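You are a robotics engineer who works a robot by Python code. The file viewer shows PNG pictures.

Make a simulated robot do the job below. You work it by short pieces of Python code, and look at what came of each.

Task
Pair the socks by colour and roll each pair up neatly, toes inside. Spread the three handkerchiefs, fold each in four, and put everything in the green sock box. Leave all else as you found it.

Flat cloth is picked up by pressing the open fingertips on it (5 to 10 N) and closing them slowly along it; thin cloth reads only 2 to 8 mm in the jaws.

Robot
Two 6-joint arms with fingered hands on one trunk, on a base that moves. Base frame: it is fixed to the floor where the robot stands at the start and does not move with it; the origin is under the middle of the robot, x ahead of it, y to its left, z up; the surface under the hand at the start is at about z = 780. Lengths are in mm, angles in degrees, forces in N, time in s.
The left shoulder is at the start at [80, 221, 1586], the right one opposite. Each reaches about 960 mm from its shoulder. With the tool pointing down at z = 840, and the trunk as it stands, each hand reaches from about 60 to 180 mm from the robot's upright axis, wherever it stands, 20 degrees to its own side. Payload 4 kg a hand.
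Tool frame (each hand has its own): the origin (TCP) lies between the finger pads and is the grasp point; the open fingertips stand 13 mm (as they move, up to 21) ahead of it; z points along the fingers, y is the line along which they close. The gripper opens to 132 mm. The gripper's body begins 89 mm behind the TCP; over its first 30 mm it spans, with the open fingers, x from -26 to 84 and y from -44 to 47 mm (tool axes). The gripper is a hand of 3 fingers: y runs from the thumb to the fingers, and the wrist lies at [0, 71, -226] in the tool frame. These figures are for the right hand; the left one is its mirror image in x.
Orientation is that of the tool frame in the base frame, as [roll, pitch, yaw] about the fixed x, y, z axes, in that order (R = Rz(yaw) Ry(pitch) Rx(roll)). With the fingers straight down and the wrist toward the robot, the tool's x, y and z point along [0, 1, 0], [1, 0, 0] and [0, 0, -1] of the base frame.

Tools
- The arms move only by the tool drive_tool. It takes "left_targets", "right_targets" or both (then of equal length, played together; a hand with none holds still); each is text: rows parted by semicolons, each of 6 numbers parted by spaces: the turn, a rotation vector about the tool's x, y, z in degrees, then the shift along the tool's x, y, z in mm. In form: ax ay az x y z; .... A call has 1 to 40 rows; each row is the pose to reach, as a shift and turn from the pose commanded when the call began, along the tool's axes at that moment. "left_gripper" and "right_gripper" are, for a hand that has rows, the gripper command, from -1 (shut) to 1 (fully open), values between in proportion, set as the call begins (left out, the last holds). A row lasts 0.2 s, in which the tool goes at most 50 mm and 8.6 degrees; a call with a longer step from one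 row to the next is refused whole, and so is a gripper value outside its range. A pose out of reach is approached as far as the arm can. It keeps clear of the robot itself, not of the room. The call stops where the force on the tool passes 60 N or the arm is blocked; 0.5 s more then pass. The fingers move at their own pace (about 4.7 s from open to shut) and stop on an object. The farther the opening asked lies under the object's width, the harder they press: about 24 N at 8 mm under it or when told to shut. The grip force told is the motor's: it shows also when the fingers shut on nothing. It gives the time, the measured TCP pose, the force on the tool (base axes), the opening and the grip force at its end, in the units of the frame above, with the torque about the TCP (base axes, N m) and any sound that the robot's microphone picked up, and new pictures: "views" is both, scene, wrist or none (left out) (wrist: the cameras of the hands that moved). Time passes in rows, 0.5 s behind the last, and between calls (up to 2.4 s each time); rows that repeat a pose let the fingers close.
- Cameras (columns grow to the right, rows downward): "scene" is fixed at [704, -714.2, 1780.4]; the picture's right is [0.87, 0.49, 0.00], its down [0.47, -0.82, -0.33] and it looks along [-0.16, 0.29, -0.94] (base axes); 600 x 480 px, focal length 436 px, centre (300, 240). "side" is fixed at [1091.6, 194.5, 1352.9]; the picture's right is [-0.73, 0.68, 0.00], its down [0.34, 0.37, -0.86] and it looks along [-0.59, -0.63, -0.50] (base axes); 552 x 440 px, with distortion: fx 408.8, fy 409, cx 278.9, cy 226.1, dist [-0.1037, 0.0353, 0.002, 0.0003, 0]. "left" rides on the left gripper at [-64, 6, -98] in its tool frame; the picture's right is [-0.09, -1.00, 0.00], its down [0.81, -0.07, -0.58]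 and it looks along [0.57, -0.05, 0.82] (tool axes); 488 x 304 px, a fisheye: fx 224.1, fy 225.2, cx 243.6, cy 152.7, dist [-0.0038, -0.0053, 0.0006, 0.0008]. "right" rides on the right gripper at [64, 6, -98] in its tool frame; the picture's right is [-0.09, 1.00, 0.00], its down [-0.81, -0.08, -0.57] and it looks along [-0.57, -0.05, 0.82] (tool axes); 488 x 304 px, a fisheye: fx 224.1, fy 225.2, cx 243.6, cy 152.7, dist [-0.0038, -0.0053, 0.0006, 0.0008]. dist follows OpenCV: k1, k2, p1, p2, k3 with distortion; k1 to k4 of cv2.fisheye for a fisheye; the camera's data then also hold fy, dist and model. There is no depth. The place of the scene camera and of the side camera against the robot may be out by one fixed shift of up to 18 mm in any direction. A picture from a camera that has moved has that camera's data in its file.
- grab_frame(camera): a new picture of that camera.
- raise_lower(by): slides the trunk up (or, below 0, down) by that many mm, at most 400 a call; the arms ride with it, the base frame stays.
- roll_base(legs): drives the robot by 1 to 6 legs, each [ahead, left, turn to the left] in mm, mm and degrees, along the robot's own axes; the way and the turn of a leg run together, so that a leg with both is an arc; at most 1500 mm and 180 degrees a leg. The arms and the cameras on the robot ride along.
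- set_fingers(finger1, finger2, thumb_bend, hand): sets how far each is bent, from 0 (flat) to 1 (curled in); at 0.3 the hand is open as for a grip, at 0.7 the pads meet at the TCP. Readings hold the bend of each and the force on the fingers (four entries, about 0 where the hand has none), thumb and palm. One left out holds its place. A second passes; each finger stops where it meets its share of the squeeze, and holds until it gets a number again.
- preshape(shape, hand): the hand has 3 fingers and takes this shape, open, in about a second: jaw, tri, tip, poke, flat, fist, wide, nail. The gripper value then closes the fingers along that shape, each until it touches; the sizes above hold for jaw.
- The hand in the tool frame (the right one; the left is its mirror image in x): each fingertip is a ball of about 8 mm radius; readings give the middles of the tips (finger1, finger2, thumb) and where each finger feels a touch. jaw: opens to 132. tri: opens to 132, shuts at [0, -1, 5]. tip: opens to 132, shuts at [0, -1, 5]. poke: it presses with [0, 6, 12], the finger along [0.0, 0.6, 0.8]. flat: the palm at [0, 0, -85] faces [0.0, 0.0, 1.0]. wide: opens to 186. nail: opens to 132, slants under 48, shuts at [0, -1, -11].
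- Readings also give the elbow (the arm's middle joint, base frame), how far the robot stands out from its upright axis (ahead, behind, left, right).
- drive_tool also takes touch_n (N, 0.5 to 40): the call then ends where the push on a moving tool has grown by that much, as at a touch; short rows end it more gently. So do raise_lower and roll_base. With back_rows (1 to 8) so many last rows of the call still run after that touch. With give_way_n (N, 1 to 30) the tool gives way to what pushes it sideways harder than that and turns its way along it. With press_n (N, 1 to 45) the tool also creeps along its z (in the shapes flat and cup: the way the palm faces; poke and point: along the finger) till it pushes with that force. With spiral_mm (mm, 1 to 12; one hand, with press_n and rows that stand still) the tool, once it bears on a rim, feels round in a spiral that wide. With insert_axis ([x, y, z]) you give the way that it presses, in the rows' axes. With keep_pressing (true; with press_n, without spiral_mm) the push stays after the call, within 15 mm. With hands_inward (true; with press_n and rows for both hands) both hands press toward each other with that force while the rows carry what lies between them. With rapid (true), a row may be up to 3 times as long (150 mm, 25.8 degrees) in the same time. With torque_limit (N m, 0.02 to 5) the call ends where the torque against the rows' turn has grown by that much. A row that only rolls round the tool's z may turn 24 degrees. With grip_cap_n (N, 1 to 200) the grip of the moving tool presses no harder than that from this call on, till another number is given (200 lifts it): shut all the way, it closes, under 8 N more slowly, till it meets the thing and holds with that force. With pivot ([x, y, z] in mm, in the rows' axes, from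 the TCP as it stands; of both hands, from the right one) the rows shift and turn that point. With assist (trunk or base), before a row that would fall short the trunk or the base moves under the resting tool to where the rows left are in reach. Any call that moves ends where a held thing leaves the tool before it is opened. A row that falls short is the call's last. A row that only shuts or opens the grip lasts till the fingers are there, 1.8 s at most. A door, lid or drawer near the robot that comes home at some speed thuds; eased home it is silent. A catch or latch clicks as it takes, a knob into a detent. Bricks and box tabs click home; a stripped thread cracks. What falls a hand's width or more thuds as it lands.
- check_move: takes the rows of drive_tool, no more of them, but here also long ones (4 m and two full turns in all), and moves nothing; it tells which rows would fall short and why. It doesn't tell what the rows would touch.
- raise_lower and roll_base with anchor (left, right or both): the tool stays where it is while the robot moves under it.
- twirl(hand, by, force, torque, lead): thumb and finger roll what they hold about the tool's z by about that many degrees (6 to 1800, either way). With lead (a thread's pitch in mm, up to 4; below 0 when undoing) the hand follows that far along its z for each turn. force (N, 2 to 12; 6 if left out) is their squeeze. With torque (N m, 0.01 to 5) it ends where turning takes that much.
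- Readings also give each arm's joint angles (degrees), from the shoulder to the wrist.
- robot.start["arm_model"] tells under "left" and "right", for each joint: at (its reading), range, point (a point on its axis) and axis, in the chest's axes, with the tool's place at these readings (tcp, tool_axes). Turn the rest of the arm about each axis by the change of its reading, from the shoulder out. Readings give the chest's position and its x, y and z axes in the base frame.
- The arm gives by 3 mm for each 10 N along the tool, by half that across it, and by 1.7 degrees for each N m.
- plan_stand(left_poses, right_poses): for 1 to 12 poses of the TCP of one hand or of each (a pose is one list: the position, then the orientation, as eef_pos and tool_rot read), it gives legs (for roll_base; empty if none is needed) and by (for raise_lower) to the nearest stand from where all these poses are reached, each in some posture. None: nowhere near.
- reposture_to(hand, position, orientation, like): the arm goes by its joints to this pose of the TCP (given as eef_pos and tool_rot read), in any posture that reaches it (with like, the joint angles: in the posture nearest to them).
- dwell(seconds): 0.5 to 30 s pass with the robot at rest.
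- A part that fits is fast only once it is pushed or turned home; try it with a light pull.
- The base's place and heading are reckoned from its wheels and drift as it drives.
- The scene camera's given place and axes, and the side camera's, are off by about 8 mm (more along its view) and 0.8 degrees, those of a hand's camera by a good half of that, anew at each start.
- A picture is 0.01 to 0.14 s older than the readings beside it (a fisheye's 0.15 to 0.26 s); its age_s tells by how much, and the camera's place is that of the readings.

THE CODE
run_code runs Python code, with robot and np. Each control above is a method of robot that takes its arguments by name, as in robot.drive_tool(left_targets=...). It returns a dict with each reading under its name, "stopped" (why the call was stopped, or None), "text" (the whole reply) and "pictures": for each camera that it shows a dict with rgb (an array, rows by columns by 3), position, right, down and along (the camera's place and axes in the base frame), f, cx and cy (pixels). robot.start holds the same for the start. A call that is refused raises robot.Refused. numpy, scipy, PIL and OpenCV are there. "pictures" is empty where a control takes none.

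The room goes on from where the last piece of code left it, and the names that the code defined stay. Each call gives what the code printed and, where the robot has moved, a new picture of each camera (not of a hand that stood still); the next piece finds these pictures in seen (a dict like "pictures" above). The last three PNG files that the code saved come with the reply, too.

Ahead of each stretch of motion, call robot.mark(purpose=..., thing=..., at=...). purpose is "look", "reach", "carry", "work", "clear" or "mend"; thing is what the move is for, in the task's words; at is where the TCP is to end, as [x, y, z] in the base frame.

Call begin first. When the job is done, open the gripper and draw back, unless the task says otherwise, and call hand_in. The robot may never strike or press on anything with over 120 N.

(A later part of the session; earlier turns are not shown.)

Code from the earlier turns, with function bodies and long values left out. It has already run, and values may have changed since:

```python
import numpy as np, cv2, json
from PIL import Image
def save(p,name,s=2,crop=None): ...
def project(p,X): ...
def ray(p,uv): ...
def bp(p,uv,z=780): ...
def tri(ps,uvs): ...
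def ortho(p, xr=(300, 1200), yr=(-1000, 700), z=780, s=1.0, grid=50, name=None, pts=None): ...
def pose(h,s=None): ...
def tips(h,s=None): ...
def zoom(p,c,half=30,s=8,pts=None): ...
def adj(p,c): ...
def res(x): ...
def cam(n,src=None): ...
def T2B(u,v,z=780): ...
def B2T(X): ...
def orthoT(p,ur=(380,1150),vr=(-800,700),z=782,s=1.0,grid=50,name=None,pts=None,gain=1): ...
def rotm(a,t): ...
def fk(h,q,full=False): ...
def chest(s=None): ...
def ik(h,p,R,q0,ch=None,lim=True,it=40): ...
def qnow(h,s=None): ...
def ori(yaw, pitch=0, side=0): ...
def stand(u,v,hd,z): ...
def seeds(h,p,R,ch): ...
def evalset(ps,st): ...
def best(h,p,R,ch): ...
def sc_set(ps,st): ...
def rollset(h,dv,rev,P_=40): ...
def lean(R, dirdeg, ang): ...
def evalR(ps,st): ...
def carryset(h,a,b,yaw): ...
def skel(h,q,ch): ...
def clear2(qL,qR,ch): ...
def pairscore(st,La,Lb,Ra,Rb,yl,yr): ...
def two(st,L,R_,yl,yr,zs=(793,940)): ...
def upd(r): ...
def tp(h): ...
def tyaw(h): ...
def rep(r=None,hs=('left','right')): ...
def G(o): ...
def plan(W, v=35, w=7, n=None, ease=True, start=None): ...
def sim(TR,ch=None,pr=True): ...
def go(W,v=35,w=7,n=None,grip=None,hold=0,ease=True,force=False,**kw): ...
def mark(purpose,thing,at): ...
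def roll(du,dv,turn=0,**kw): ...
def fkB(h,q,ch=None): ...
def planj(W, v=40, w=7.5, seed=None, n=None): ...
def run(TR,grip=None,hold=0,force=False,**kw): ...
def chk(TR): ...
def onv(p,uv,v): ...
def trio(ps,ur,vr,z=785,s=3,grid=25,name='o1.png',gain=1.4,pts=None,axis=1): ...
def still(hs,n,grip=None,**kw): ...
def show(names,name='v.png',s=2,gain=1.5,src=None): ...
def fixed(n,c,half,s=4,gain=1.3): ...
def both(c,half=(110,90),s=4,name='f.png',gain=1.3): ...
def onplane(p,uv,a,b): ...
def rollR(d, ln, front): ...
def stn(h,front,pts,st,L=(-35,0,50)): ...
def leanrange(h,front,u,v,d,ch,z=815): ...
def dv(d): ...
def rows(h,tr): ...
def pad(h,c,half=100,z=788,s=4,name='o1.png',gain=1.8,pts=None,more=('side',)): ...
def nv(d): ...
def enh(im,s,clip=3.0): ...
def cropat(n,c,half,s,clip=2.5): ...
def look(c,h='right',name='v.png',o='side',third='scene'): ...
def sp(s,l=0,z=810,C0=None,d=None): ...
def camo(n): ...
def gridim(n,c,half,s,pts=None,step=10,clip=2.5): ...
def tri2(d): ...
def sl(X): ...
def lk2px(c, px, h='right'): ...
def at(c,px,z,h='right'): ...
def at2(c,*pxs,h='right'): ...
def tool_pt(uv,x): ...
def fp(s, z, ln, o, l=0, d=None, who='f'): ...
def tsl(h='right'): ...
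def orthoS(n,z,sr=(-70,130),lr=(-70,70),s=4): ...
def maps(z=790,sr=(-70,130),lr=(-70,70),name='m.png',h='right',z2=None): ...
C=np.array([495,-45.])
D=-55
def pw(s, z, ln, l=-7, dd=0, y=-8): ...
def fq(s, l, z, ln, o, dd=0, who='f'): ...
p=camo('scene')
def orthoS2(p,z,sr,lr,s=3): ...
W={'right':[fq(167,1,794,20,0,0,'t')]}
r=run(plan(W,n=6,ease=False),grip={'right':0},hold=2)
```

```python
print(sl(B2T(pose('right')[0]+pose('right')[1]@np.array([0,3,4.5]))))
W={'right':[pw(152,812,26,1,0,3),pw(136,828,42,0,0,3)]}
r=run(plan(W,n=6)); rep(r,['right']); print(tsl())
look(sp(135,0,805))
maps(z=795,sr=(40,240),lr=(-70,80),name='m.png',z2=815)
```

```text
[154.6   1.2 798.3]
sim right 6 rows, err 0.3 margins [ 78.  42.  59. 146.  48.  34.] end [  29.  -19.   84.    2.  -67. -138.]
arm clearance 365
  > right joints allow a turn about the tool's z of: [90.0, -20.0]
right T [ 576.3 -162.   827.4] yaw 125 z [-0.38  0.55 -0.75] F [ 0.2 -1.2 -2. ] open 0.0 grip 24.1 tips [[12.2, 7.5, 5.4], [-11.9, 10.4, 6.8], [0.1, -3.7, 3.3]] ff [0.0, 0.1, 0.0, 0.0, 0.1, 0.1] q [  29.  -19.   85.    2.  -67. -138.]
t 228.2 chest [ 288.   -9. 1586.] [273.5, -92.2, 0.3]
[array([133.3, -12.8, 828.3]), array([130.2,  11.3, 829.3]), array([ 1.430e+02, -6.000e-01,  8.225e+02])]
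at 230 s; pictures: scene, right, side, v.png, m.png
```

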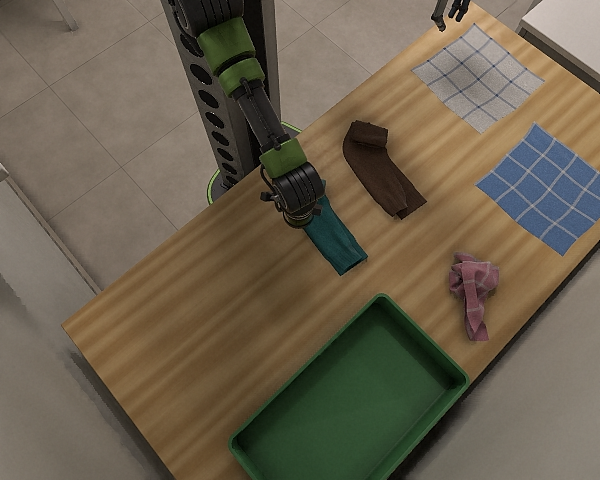

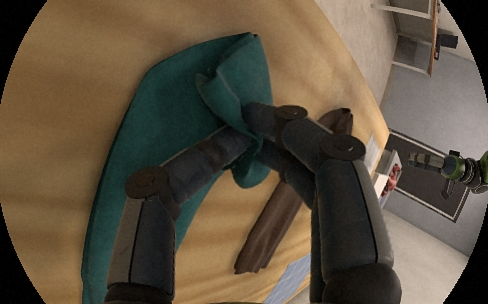

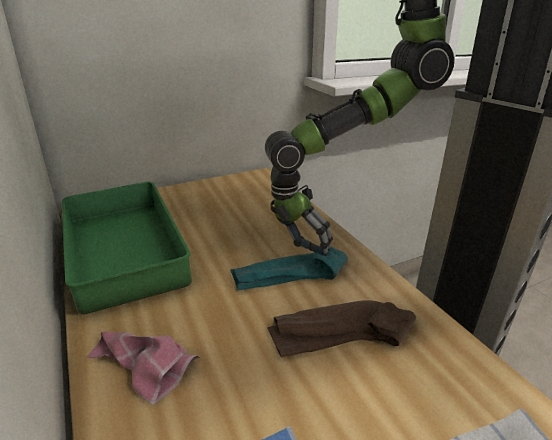

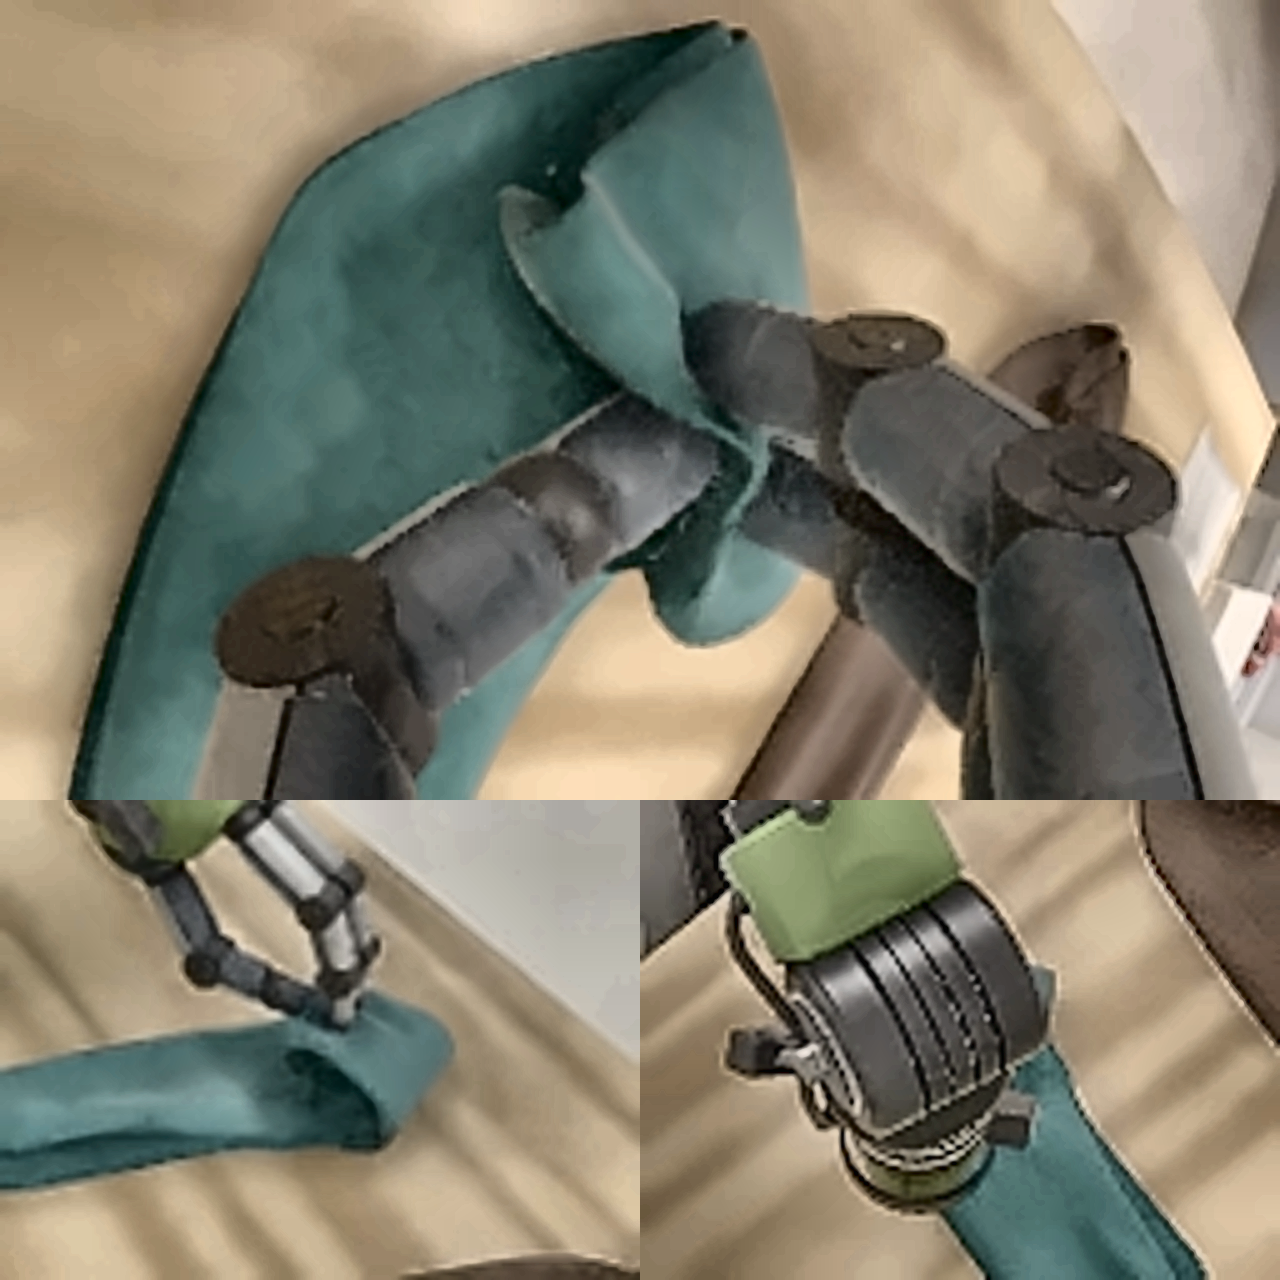

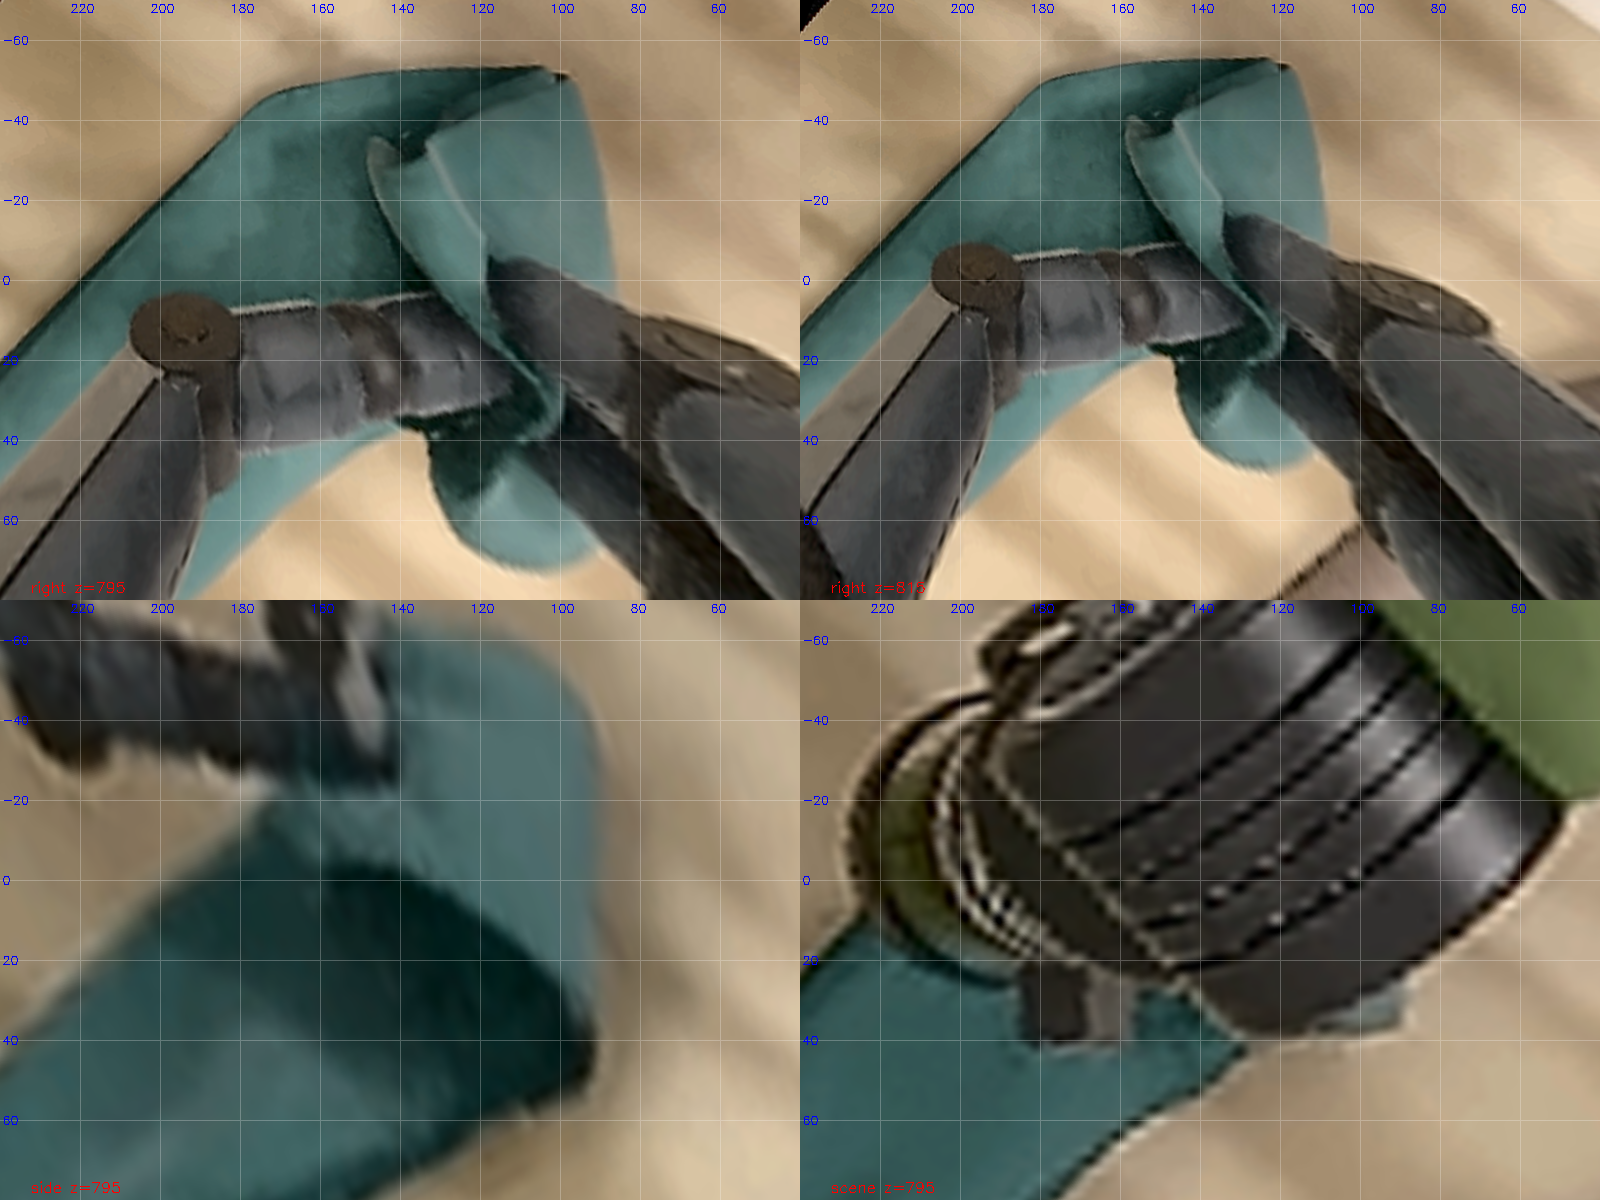

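```python
mark('work','teal socks',sp(98,-3,828))
W={'right':[pw(115,830,46,-2,0,3),pw(94,827,48,-3,0,3)]}
r=run(plan(W,n=6)); rep(r,['right']); print(tsl())
look(sp(100,0,805))
maps(z=795,sr=(10,210),lr=(-70,80),name='m.png',z2=815)
```

```text
sim right 6 rows, err 0.2 margins [ 78.  46.  63. 158.  46.  34.] end [  25.  -20.   83.    6.  -69. -136.]
arm clearance 365
  > right joints allow a turn about the tool's z of: [90.0, -20.0]
right T [ 549.7 -127.8  827.3] yaw 125 z [-0.43  0.6  -0.67] F [ 1.1 -0.7 -1.6] open 0.0 grip 24.0 tips [[12.2, 7.5, 5.4], [-11.9, 10.4, 6.8], [0.1, -3.7, 3.3]] ff [0.0, 0.0, 0.0, 0.1, 0.0, 0.1] q [  24.  -20.   83.    6.  -69. -136.]
t 231.5 chest [ 287.   -9. 1586.] [273.5, -92.2, 0.3]
[array([ 90.3, -14.9, 829.3]), array([ 87.1,   9.2, 830.3]), array([ 99.3,  -2.8, 822.3])]
at 232 s; pictures: scene, right, side, v.png, m.png
```

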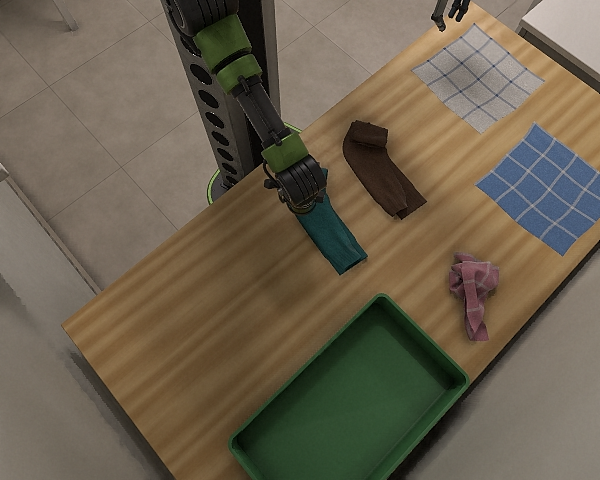

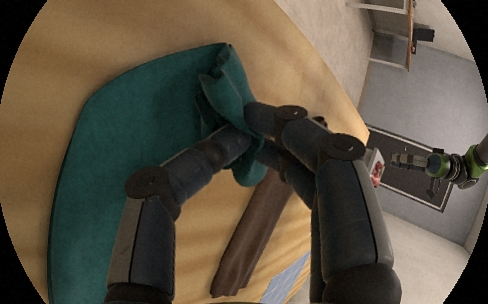

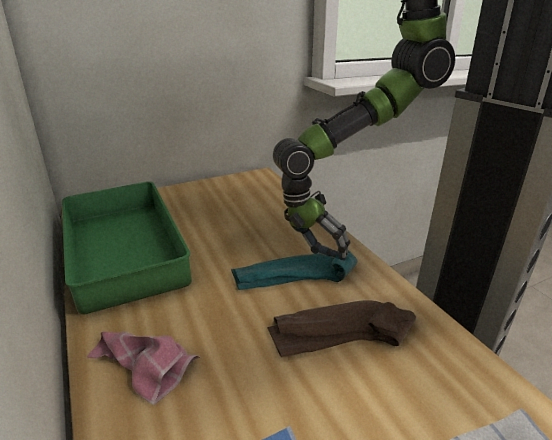

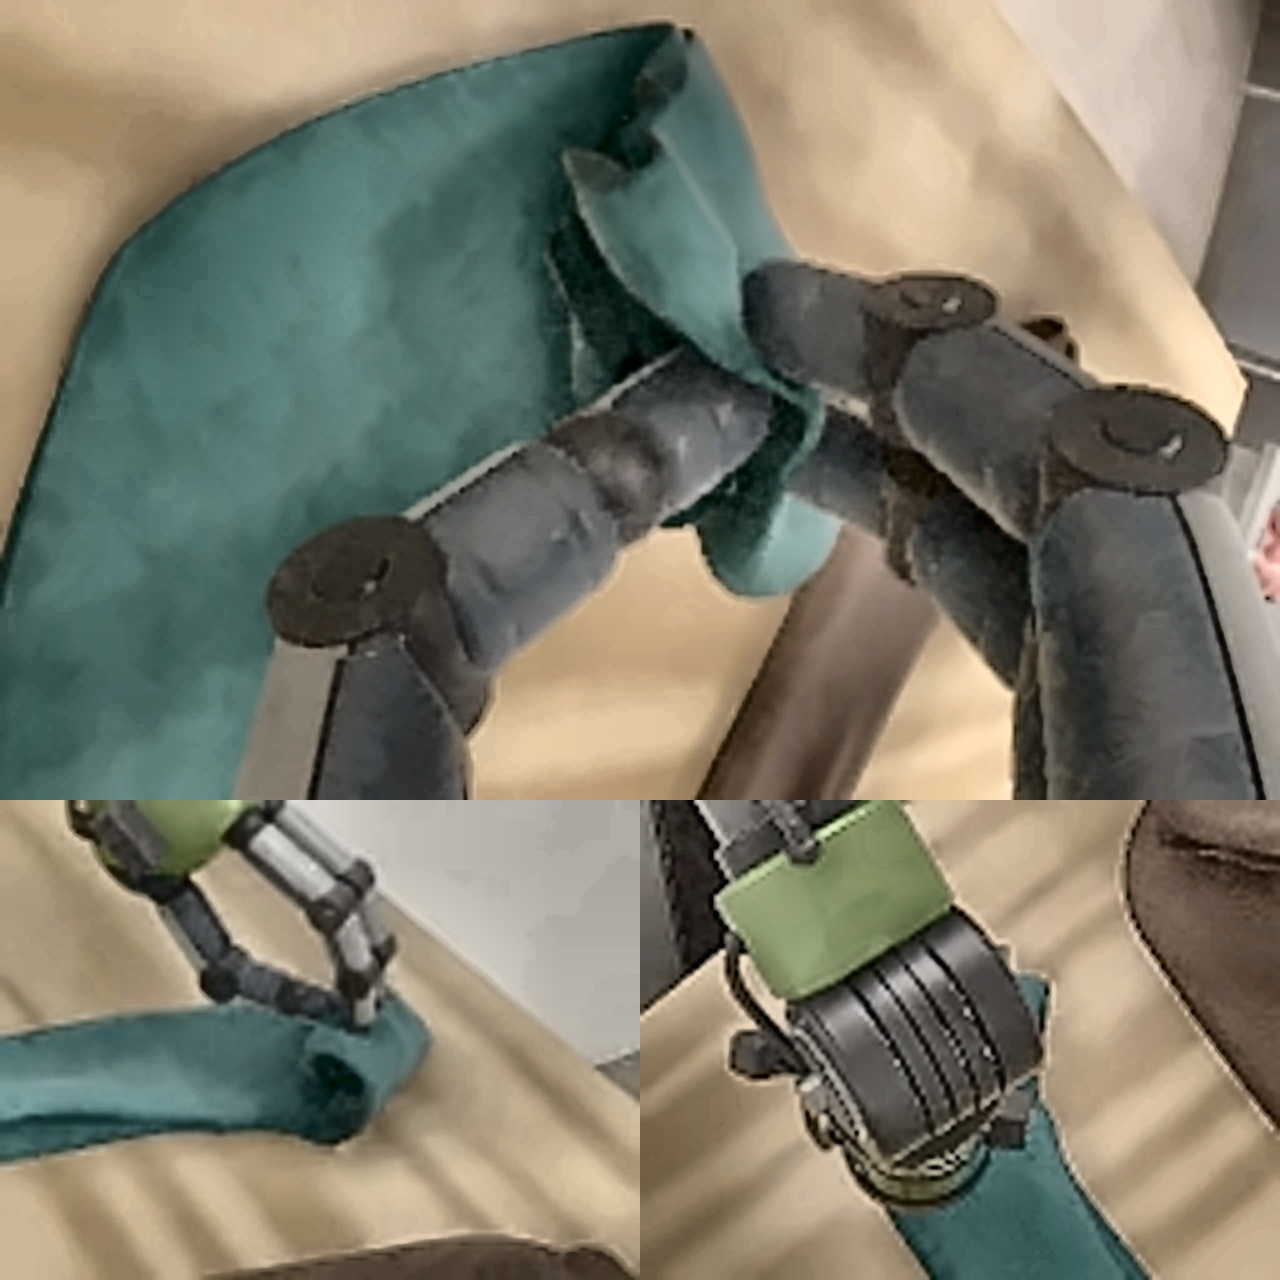

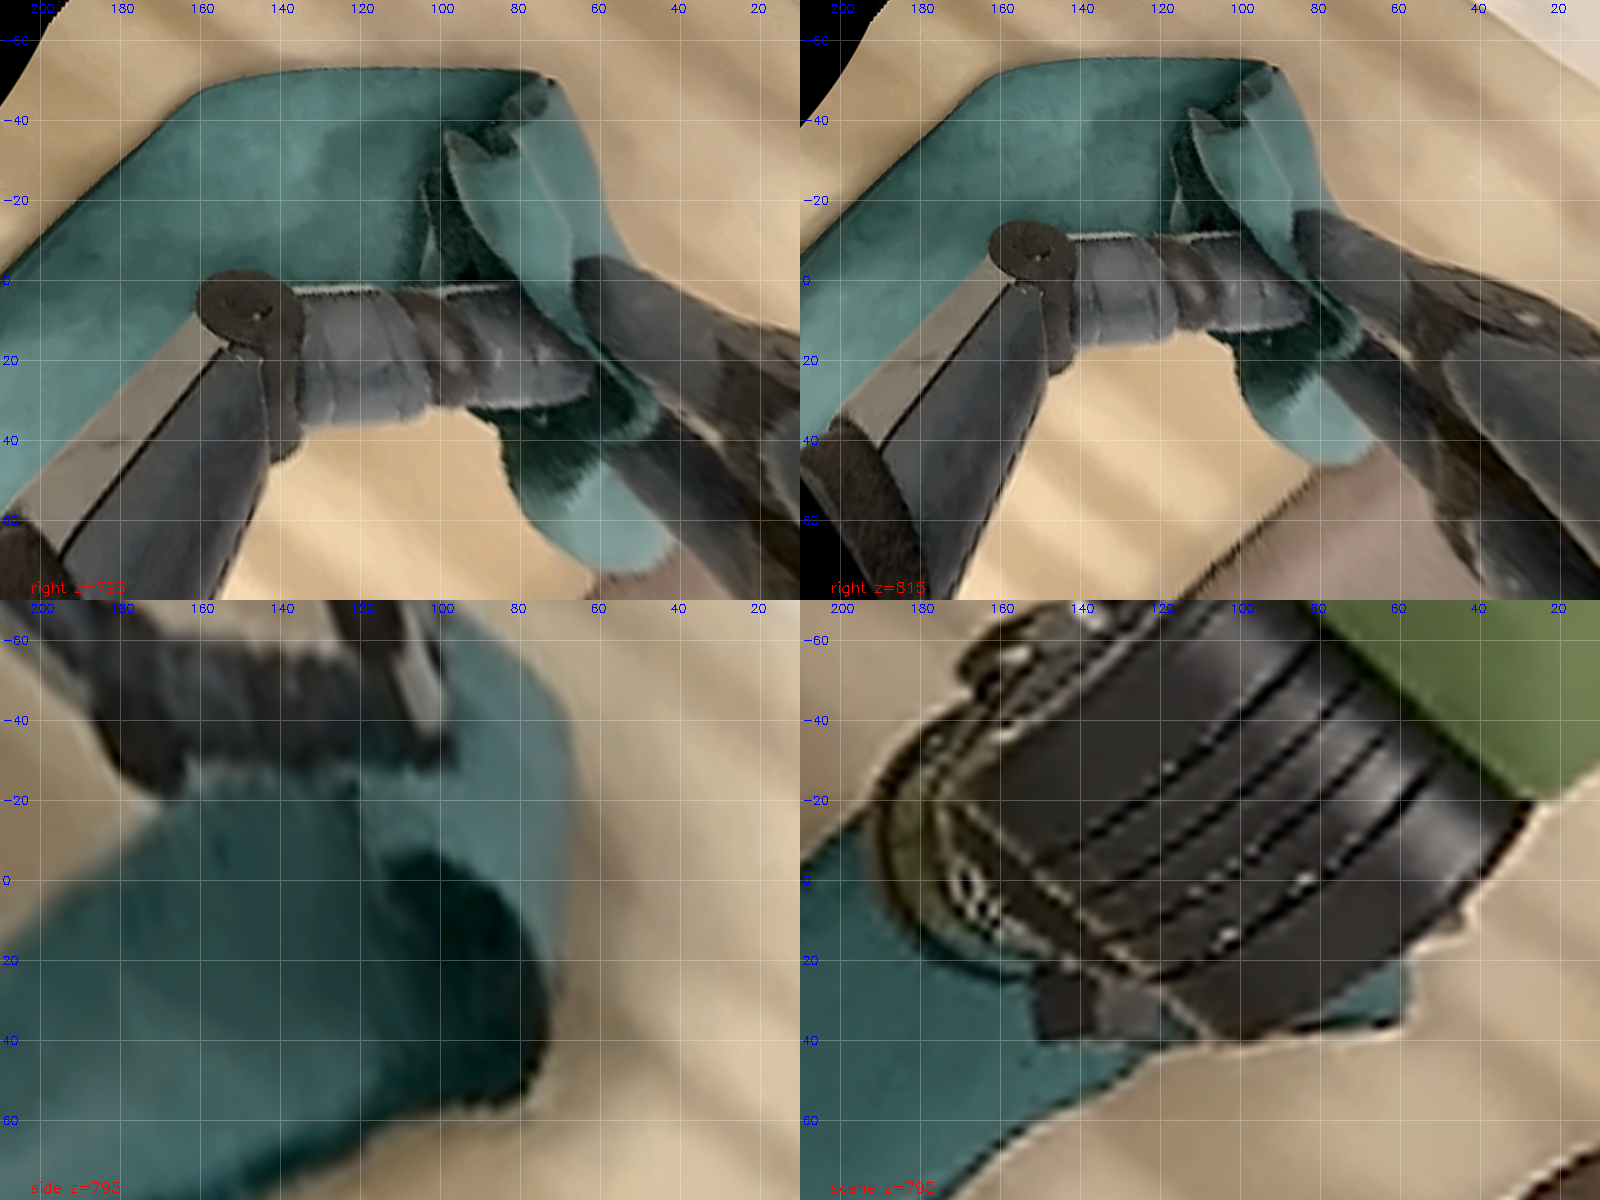

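```python
def avg(c,n=6):
    ps=[robot.grab_frame(camera=c) for _ in range(n)]
    ims=[(p['pictures'][c]['rgb'] if 'pictures' in p else p['rgb']).astype(float) for p in ps]
    print('std',np.std(ims,axis=0).mean())
    return np.mean(ims,axis=0)
def zoom(im,box,s,gam=0.6,lo=0,hi=None):
    x0,y0,x1,y1=box; a=im[y0:y1,x0:x1]; hi=hi or np.percentile(a,90)
    a=np.clip((a-lo)/(hi-lo),0,1)**gam*255
    return cv2.resize(a.astype(np.uint8),None,fx=s,fy=s,interpolation=cv2.INTER_CUBIC)
A=avg('right'); B=avg('side')
a=zoom(A,(170,35,290,165),8,0.7,0,75); b=zoom(B,(305,235,365,300),16,0.7,0,90)
Image.fromarray(np.hstack([a,b])).save('z.png')
```

```text
std 2.840311406240255
std 1.9904666184387876
at 232 s; pictures: z.png
```

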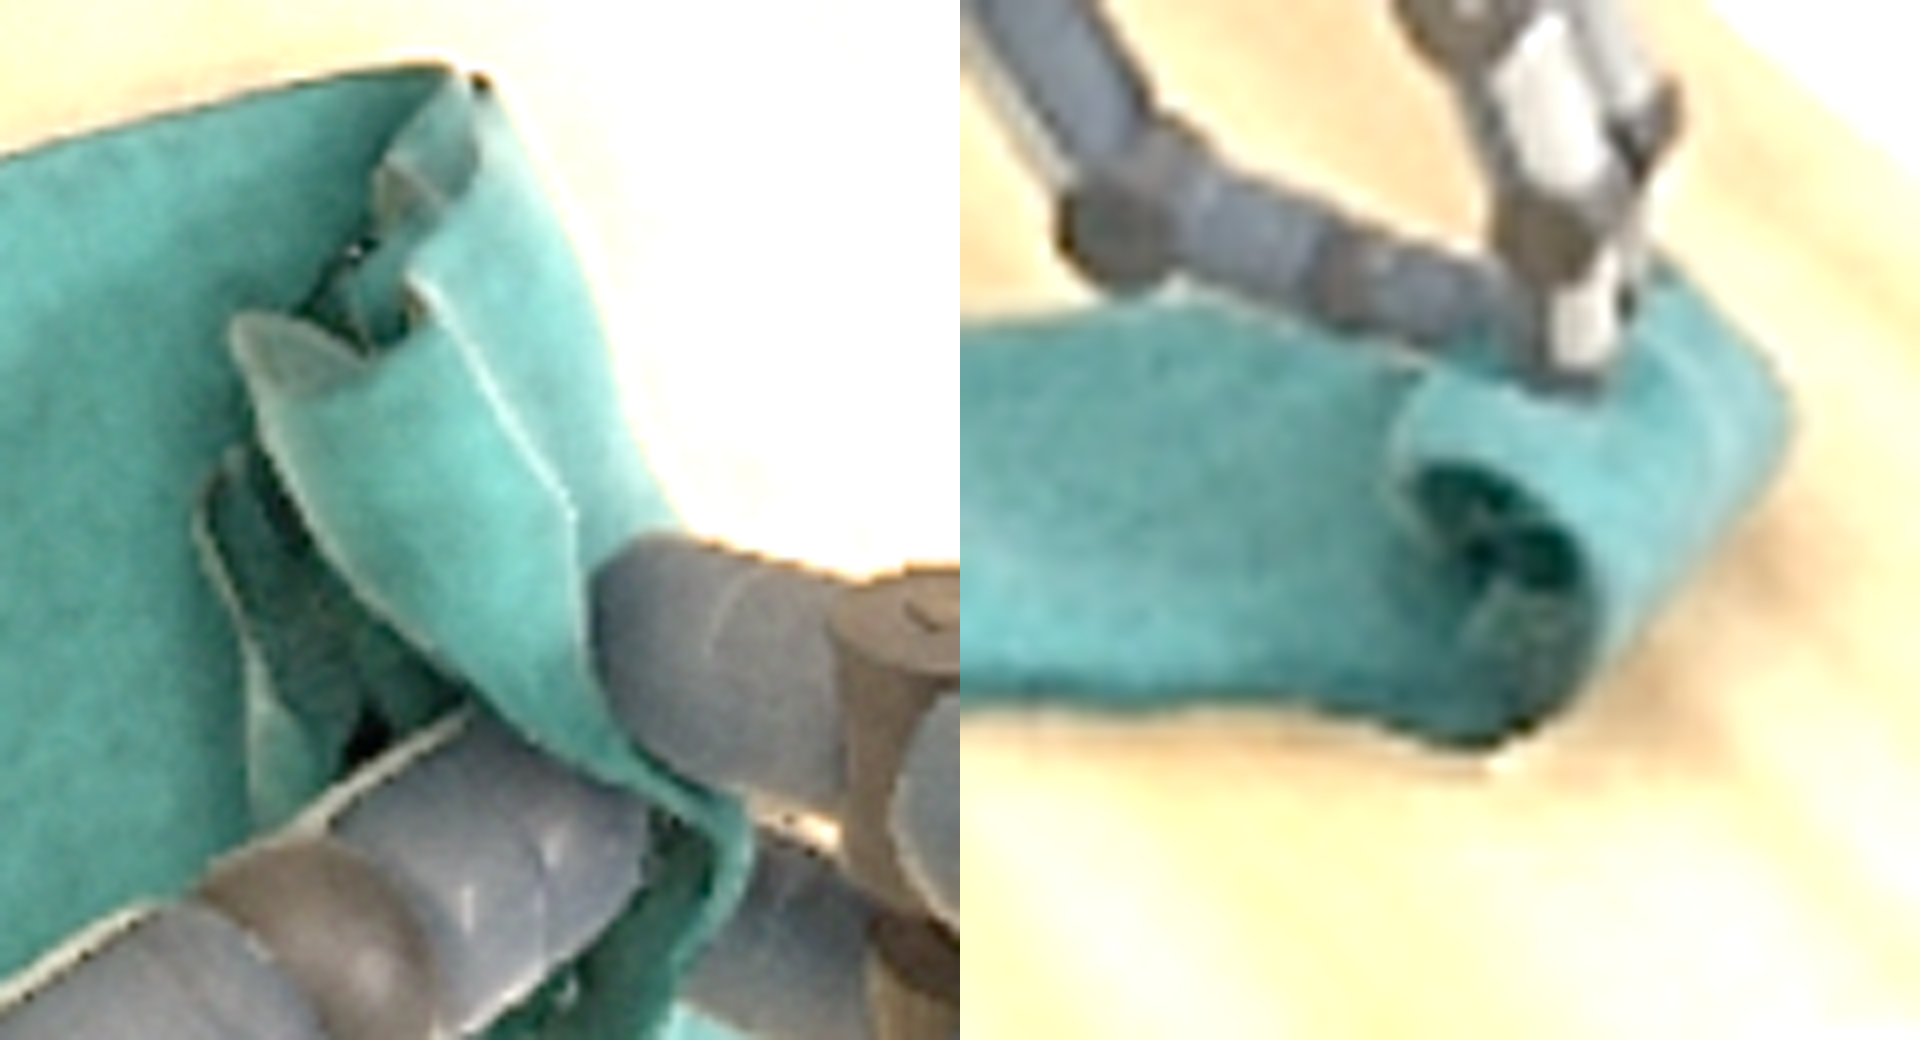

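```python
def avg(c,n=8):
    ps=[robot.grab_frame(camera=c) for _ in range(n)]
    return np.mean([(p['pictures'][c]['rgb'] if 'pictures' in p else p['rgb']).astype(float) for p in ps],axis=0)
def zl(c,h='right',name='z.png',hi=(80,95,80),n=8,wh=(130,85)):
    # averaged, brightened crops round table point c: hand camera on top, side and scene below
    out=[]
    for cn,(w,hh),s,H in((h,wh,1280/(2*wh[0]),hi[0]),('side',(40,30),8,hi[1]),('scene',(40,30),8,hi[2])):
        p=camo(cn) if cn in('side','scene') else cam(cn); im=avg(cn,n)
        x,y=np.ravel(project(p,T2B(*c)))[:2]
        M=np.array([[s,0,s*(w-x)],[0,s,s*(hh-y)]])
        a=cv2.warpAffine(im.astype(np.float32),M,(int(round(2*w*s)),int(round(2*hh*s))),flags=cv2.INTER_CUBIC)
        out.append((np.clip(a/H,0,1)**0.8*255).astype(np.uint8))
    Image.fromarray(np.vstack([out[0],np.hstack(out[1:])])).save(name)
W={'right':[pw(97,822,56,-3,0,3),pw(101,817,52,-3,1,3)]}
r=run(plan(W,n=3)); print(tsl())
zl(sp(100,-2,805),name='z0.png')
W={'right':[fq(95,-3,820,40,-6,2),fq(96,-3,819,20,8,2),fq(97,-3,819,2,22,2),fq(98,-3,819,-10,34,2)]}
r=run(plan(W,n=9),grip={'right':40}); rep(r,['right']); print(tsl())
zl(sp(100,-2,805))
```

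```text
sim right 3 rows, err 0.0 margins [ 76.  49.  68. 153.  43.  28.] end [  29.  -16.   76.    9.  -69. -142.]
arm clearance 370
[array([ 96.4, -15.4, 820.4]), array([ 94.3,   8.1, 822.4]), array([105.8,  -3.7, 813.3])]
sim right 9 rows, err 0.2 margins [ 62.  37.  54. 120.  26.  33.] end [-45. -26.  88. -44. -89. -53.]
arm clearance 370
  > right joints allow a turn about the tool's z of: [250.0, -80.0]
right T [ 563.7 -145.6  828.2] yaw 127 z [ 0.11 -0.14 -0.98] F [-0.5  0.8  0.2] open 40.9 grip 0.0 tips [[12.3, 28.3, 4.9], [-12.0, 28.2, 5.4], [0.1, -30.3, 4.3]] ff [0.0, 0.0, 0.0, 0.0, 0.1, 0.0] q [-46. -26.  88. -44. -90. -53.]
t 235.0 chest [ 287.   -8. 1586.] [273.6, -92.2, 0.3]
[array([ 95.4, -14.8, 818.4]), array([ 94.6,   9.5, 817.8]), array([ 1.524e+02, -3.000e-01,  8.294e+02])]
at 235 s; pictures: scene, right, side, z0.png, z.png
```

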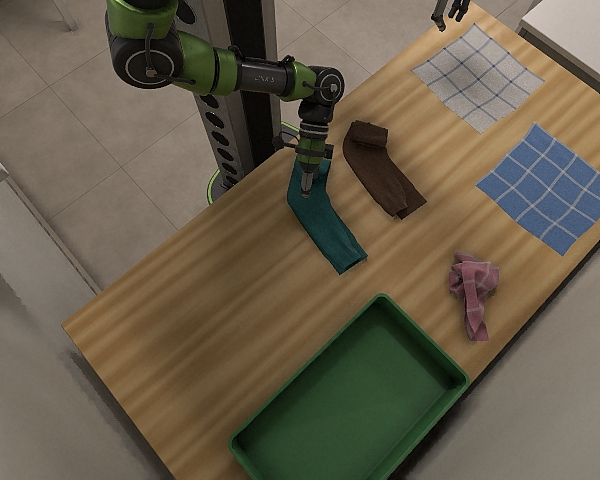

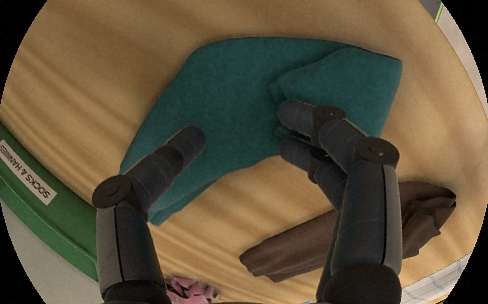

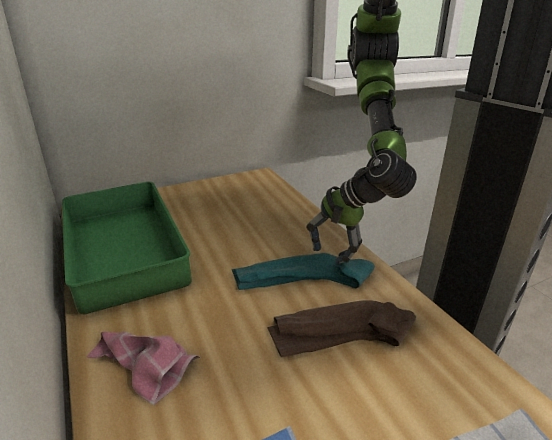

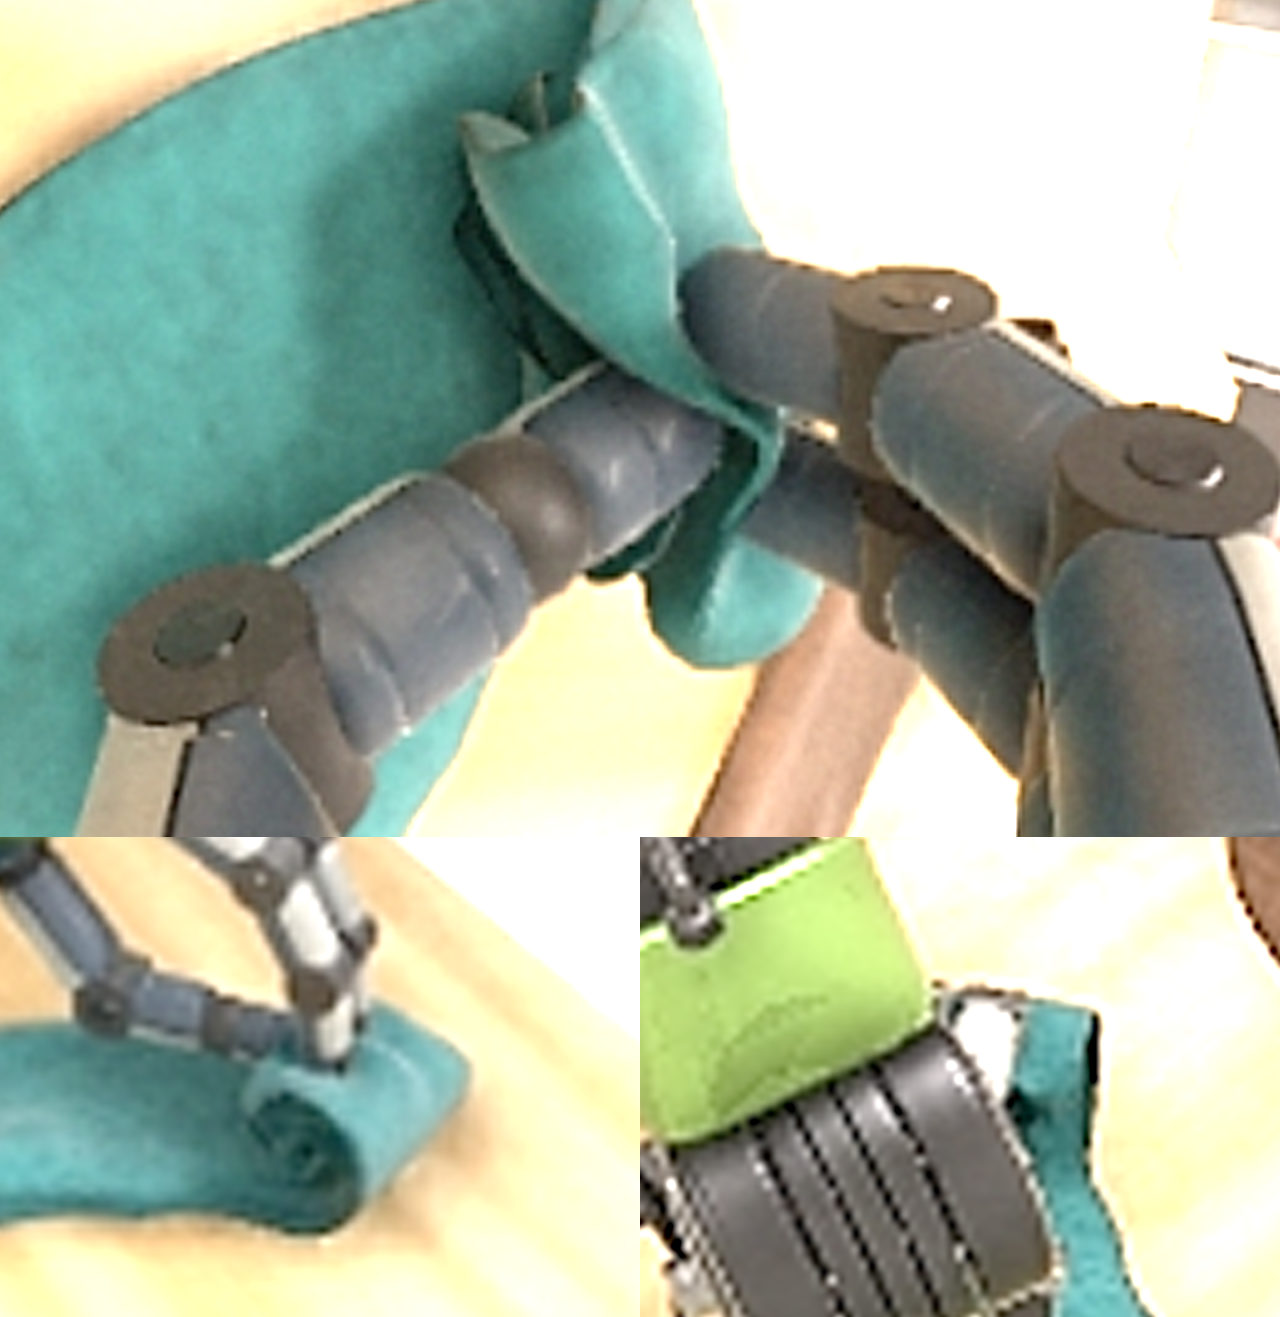

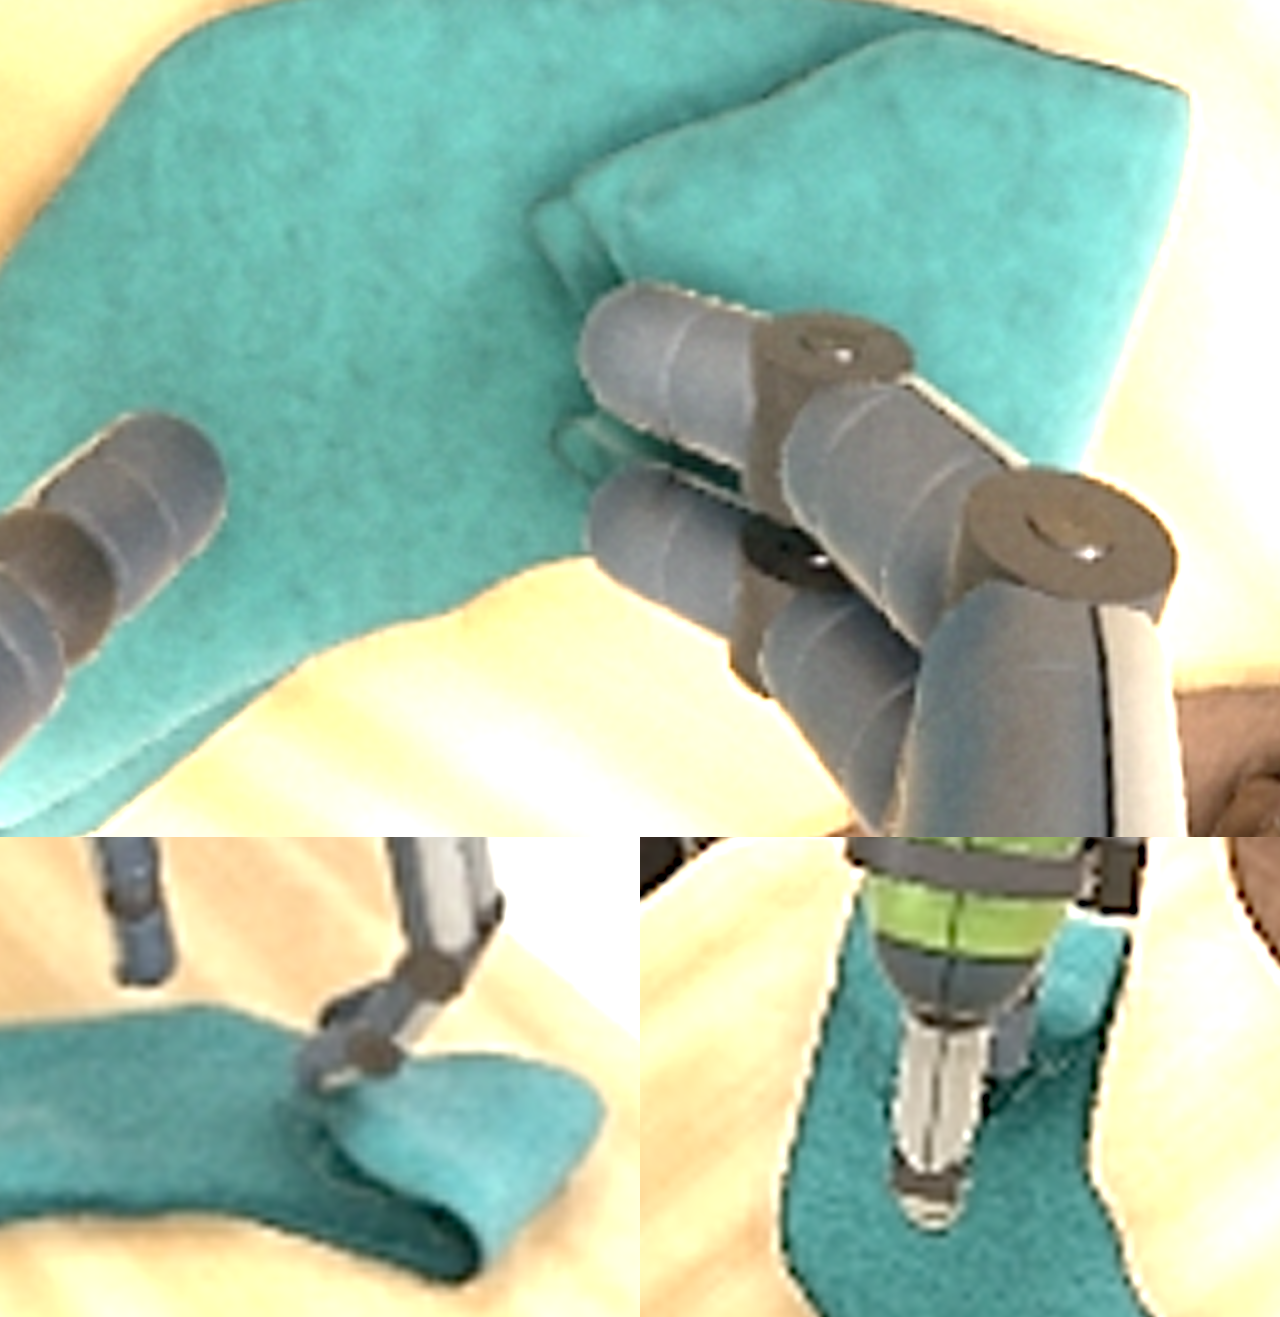

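```python
mark('mend','teal socks',sp(52,-4,810))
W={'right':[fq(80,-3,832,-4,34,1),fq(50,-4,838,6,32,0),fq(30,-4,838,14,32,0)]}
r=run(plan(W,n=6),grip={'right':32}); rep(r,['right']); print(tsl())
zl(sp(65,-2,800))
maps(z=792,sr=(-30,170),lr=(-75,75),name='m.png',z2=805)
```

```text
sim right 6 rows, err 0.0 margins [ 62.  36.  50. 122.  26. 107.] end [-36. -30.  97. -25. -77. -65.]
arm clearance 371
  > right joints allow a turn about the tool's z of: [200.0, -60.0]
right T [523.4 -91.9 837.2] yaw 125 z [-0.14  0.2  -0.97] F [-0.2 -0.9 -0.5] open 31.4 grip 0.1 tips [[11.9, 24.2, 5.7], [-12.1, 23.0, 4.7], [-0.2, -25.6, 3.9]] ff [0.0, 0.0, 0.1, 0.1, 0.0, 0.0] q [-36. -30.  97. -25. -77. -64.]
t 236.7 chest [ 287.   -9. 1586.] [273.5, -92.2, 0.3]
[array([ 29.8, -15.5, 837.5]), array([ 31.3,   8.5, 838.2]), array([ 78.6,  -3.5, 827.2])]
at 237 s; pictures: scene, right, side, z.png, m.png
```

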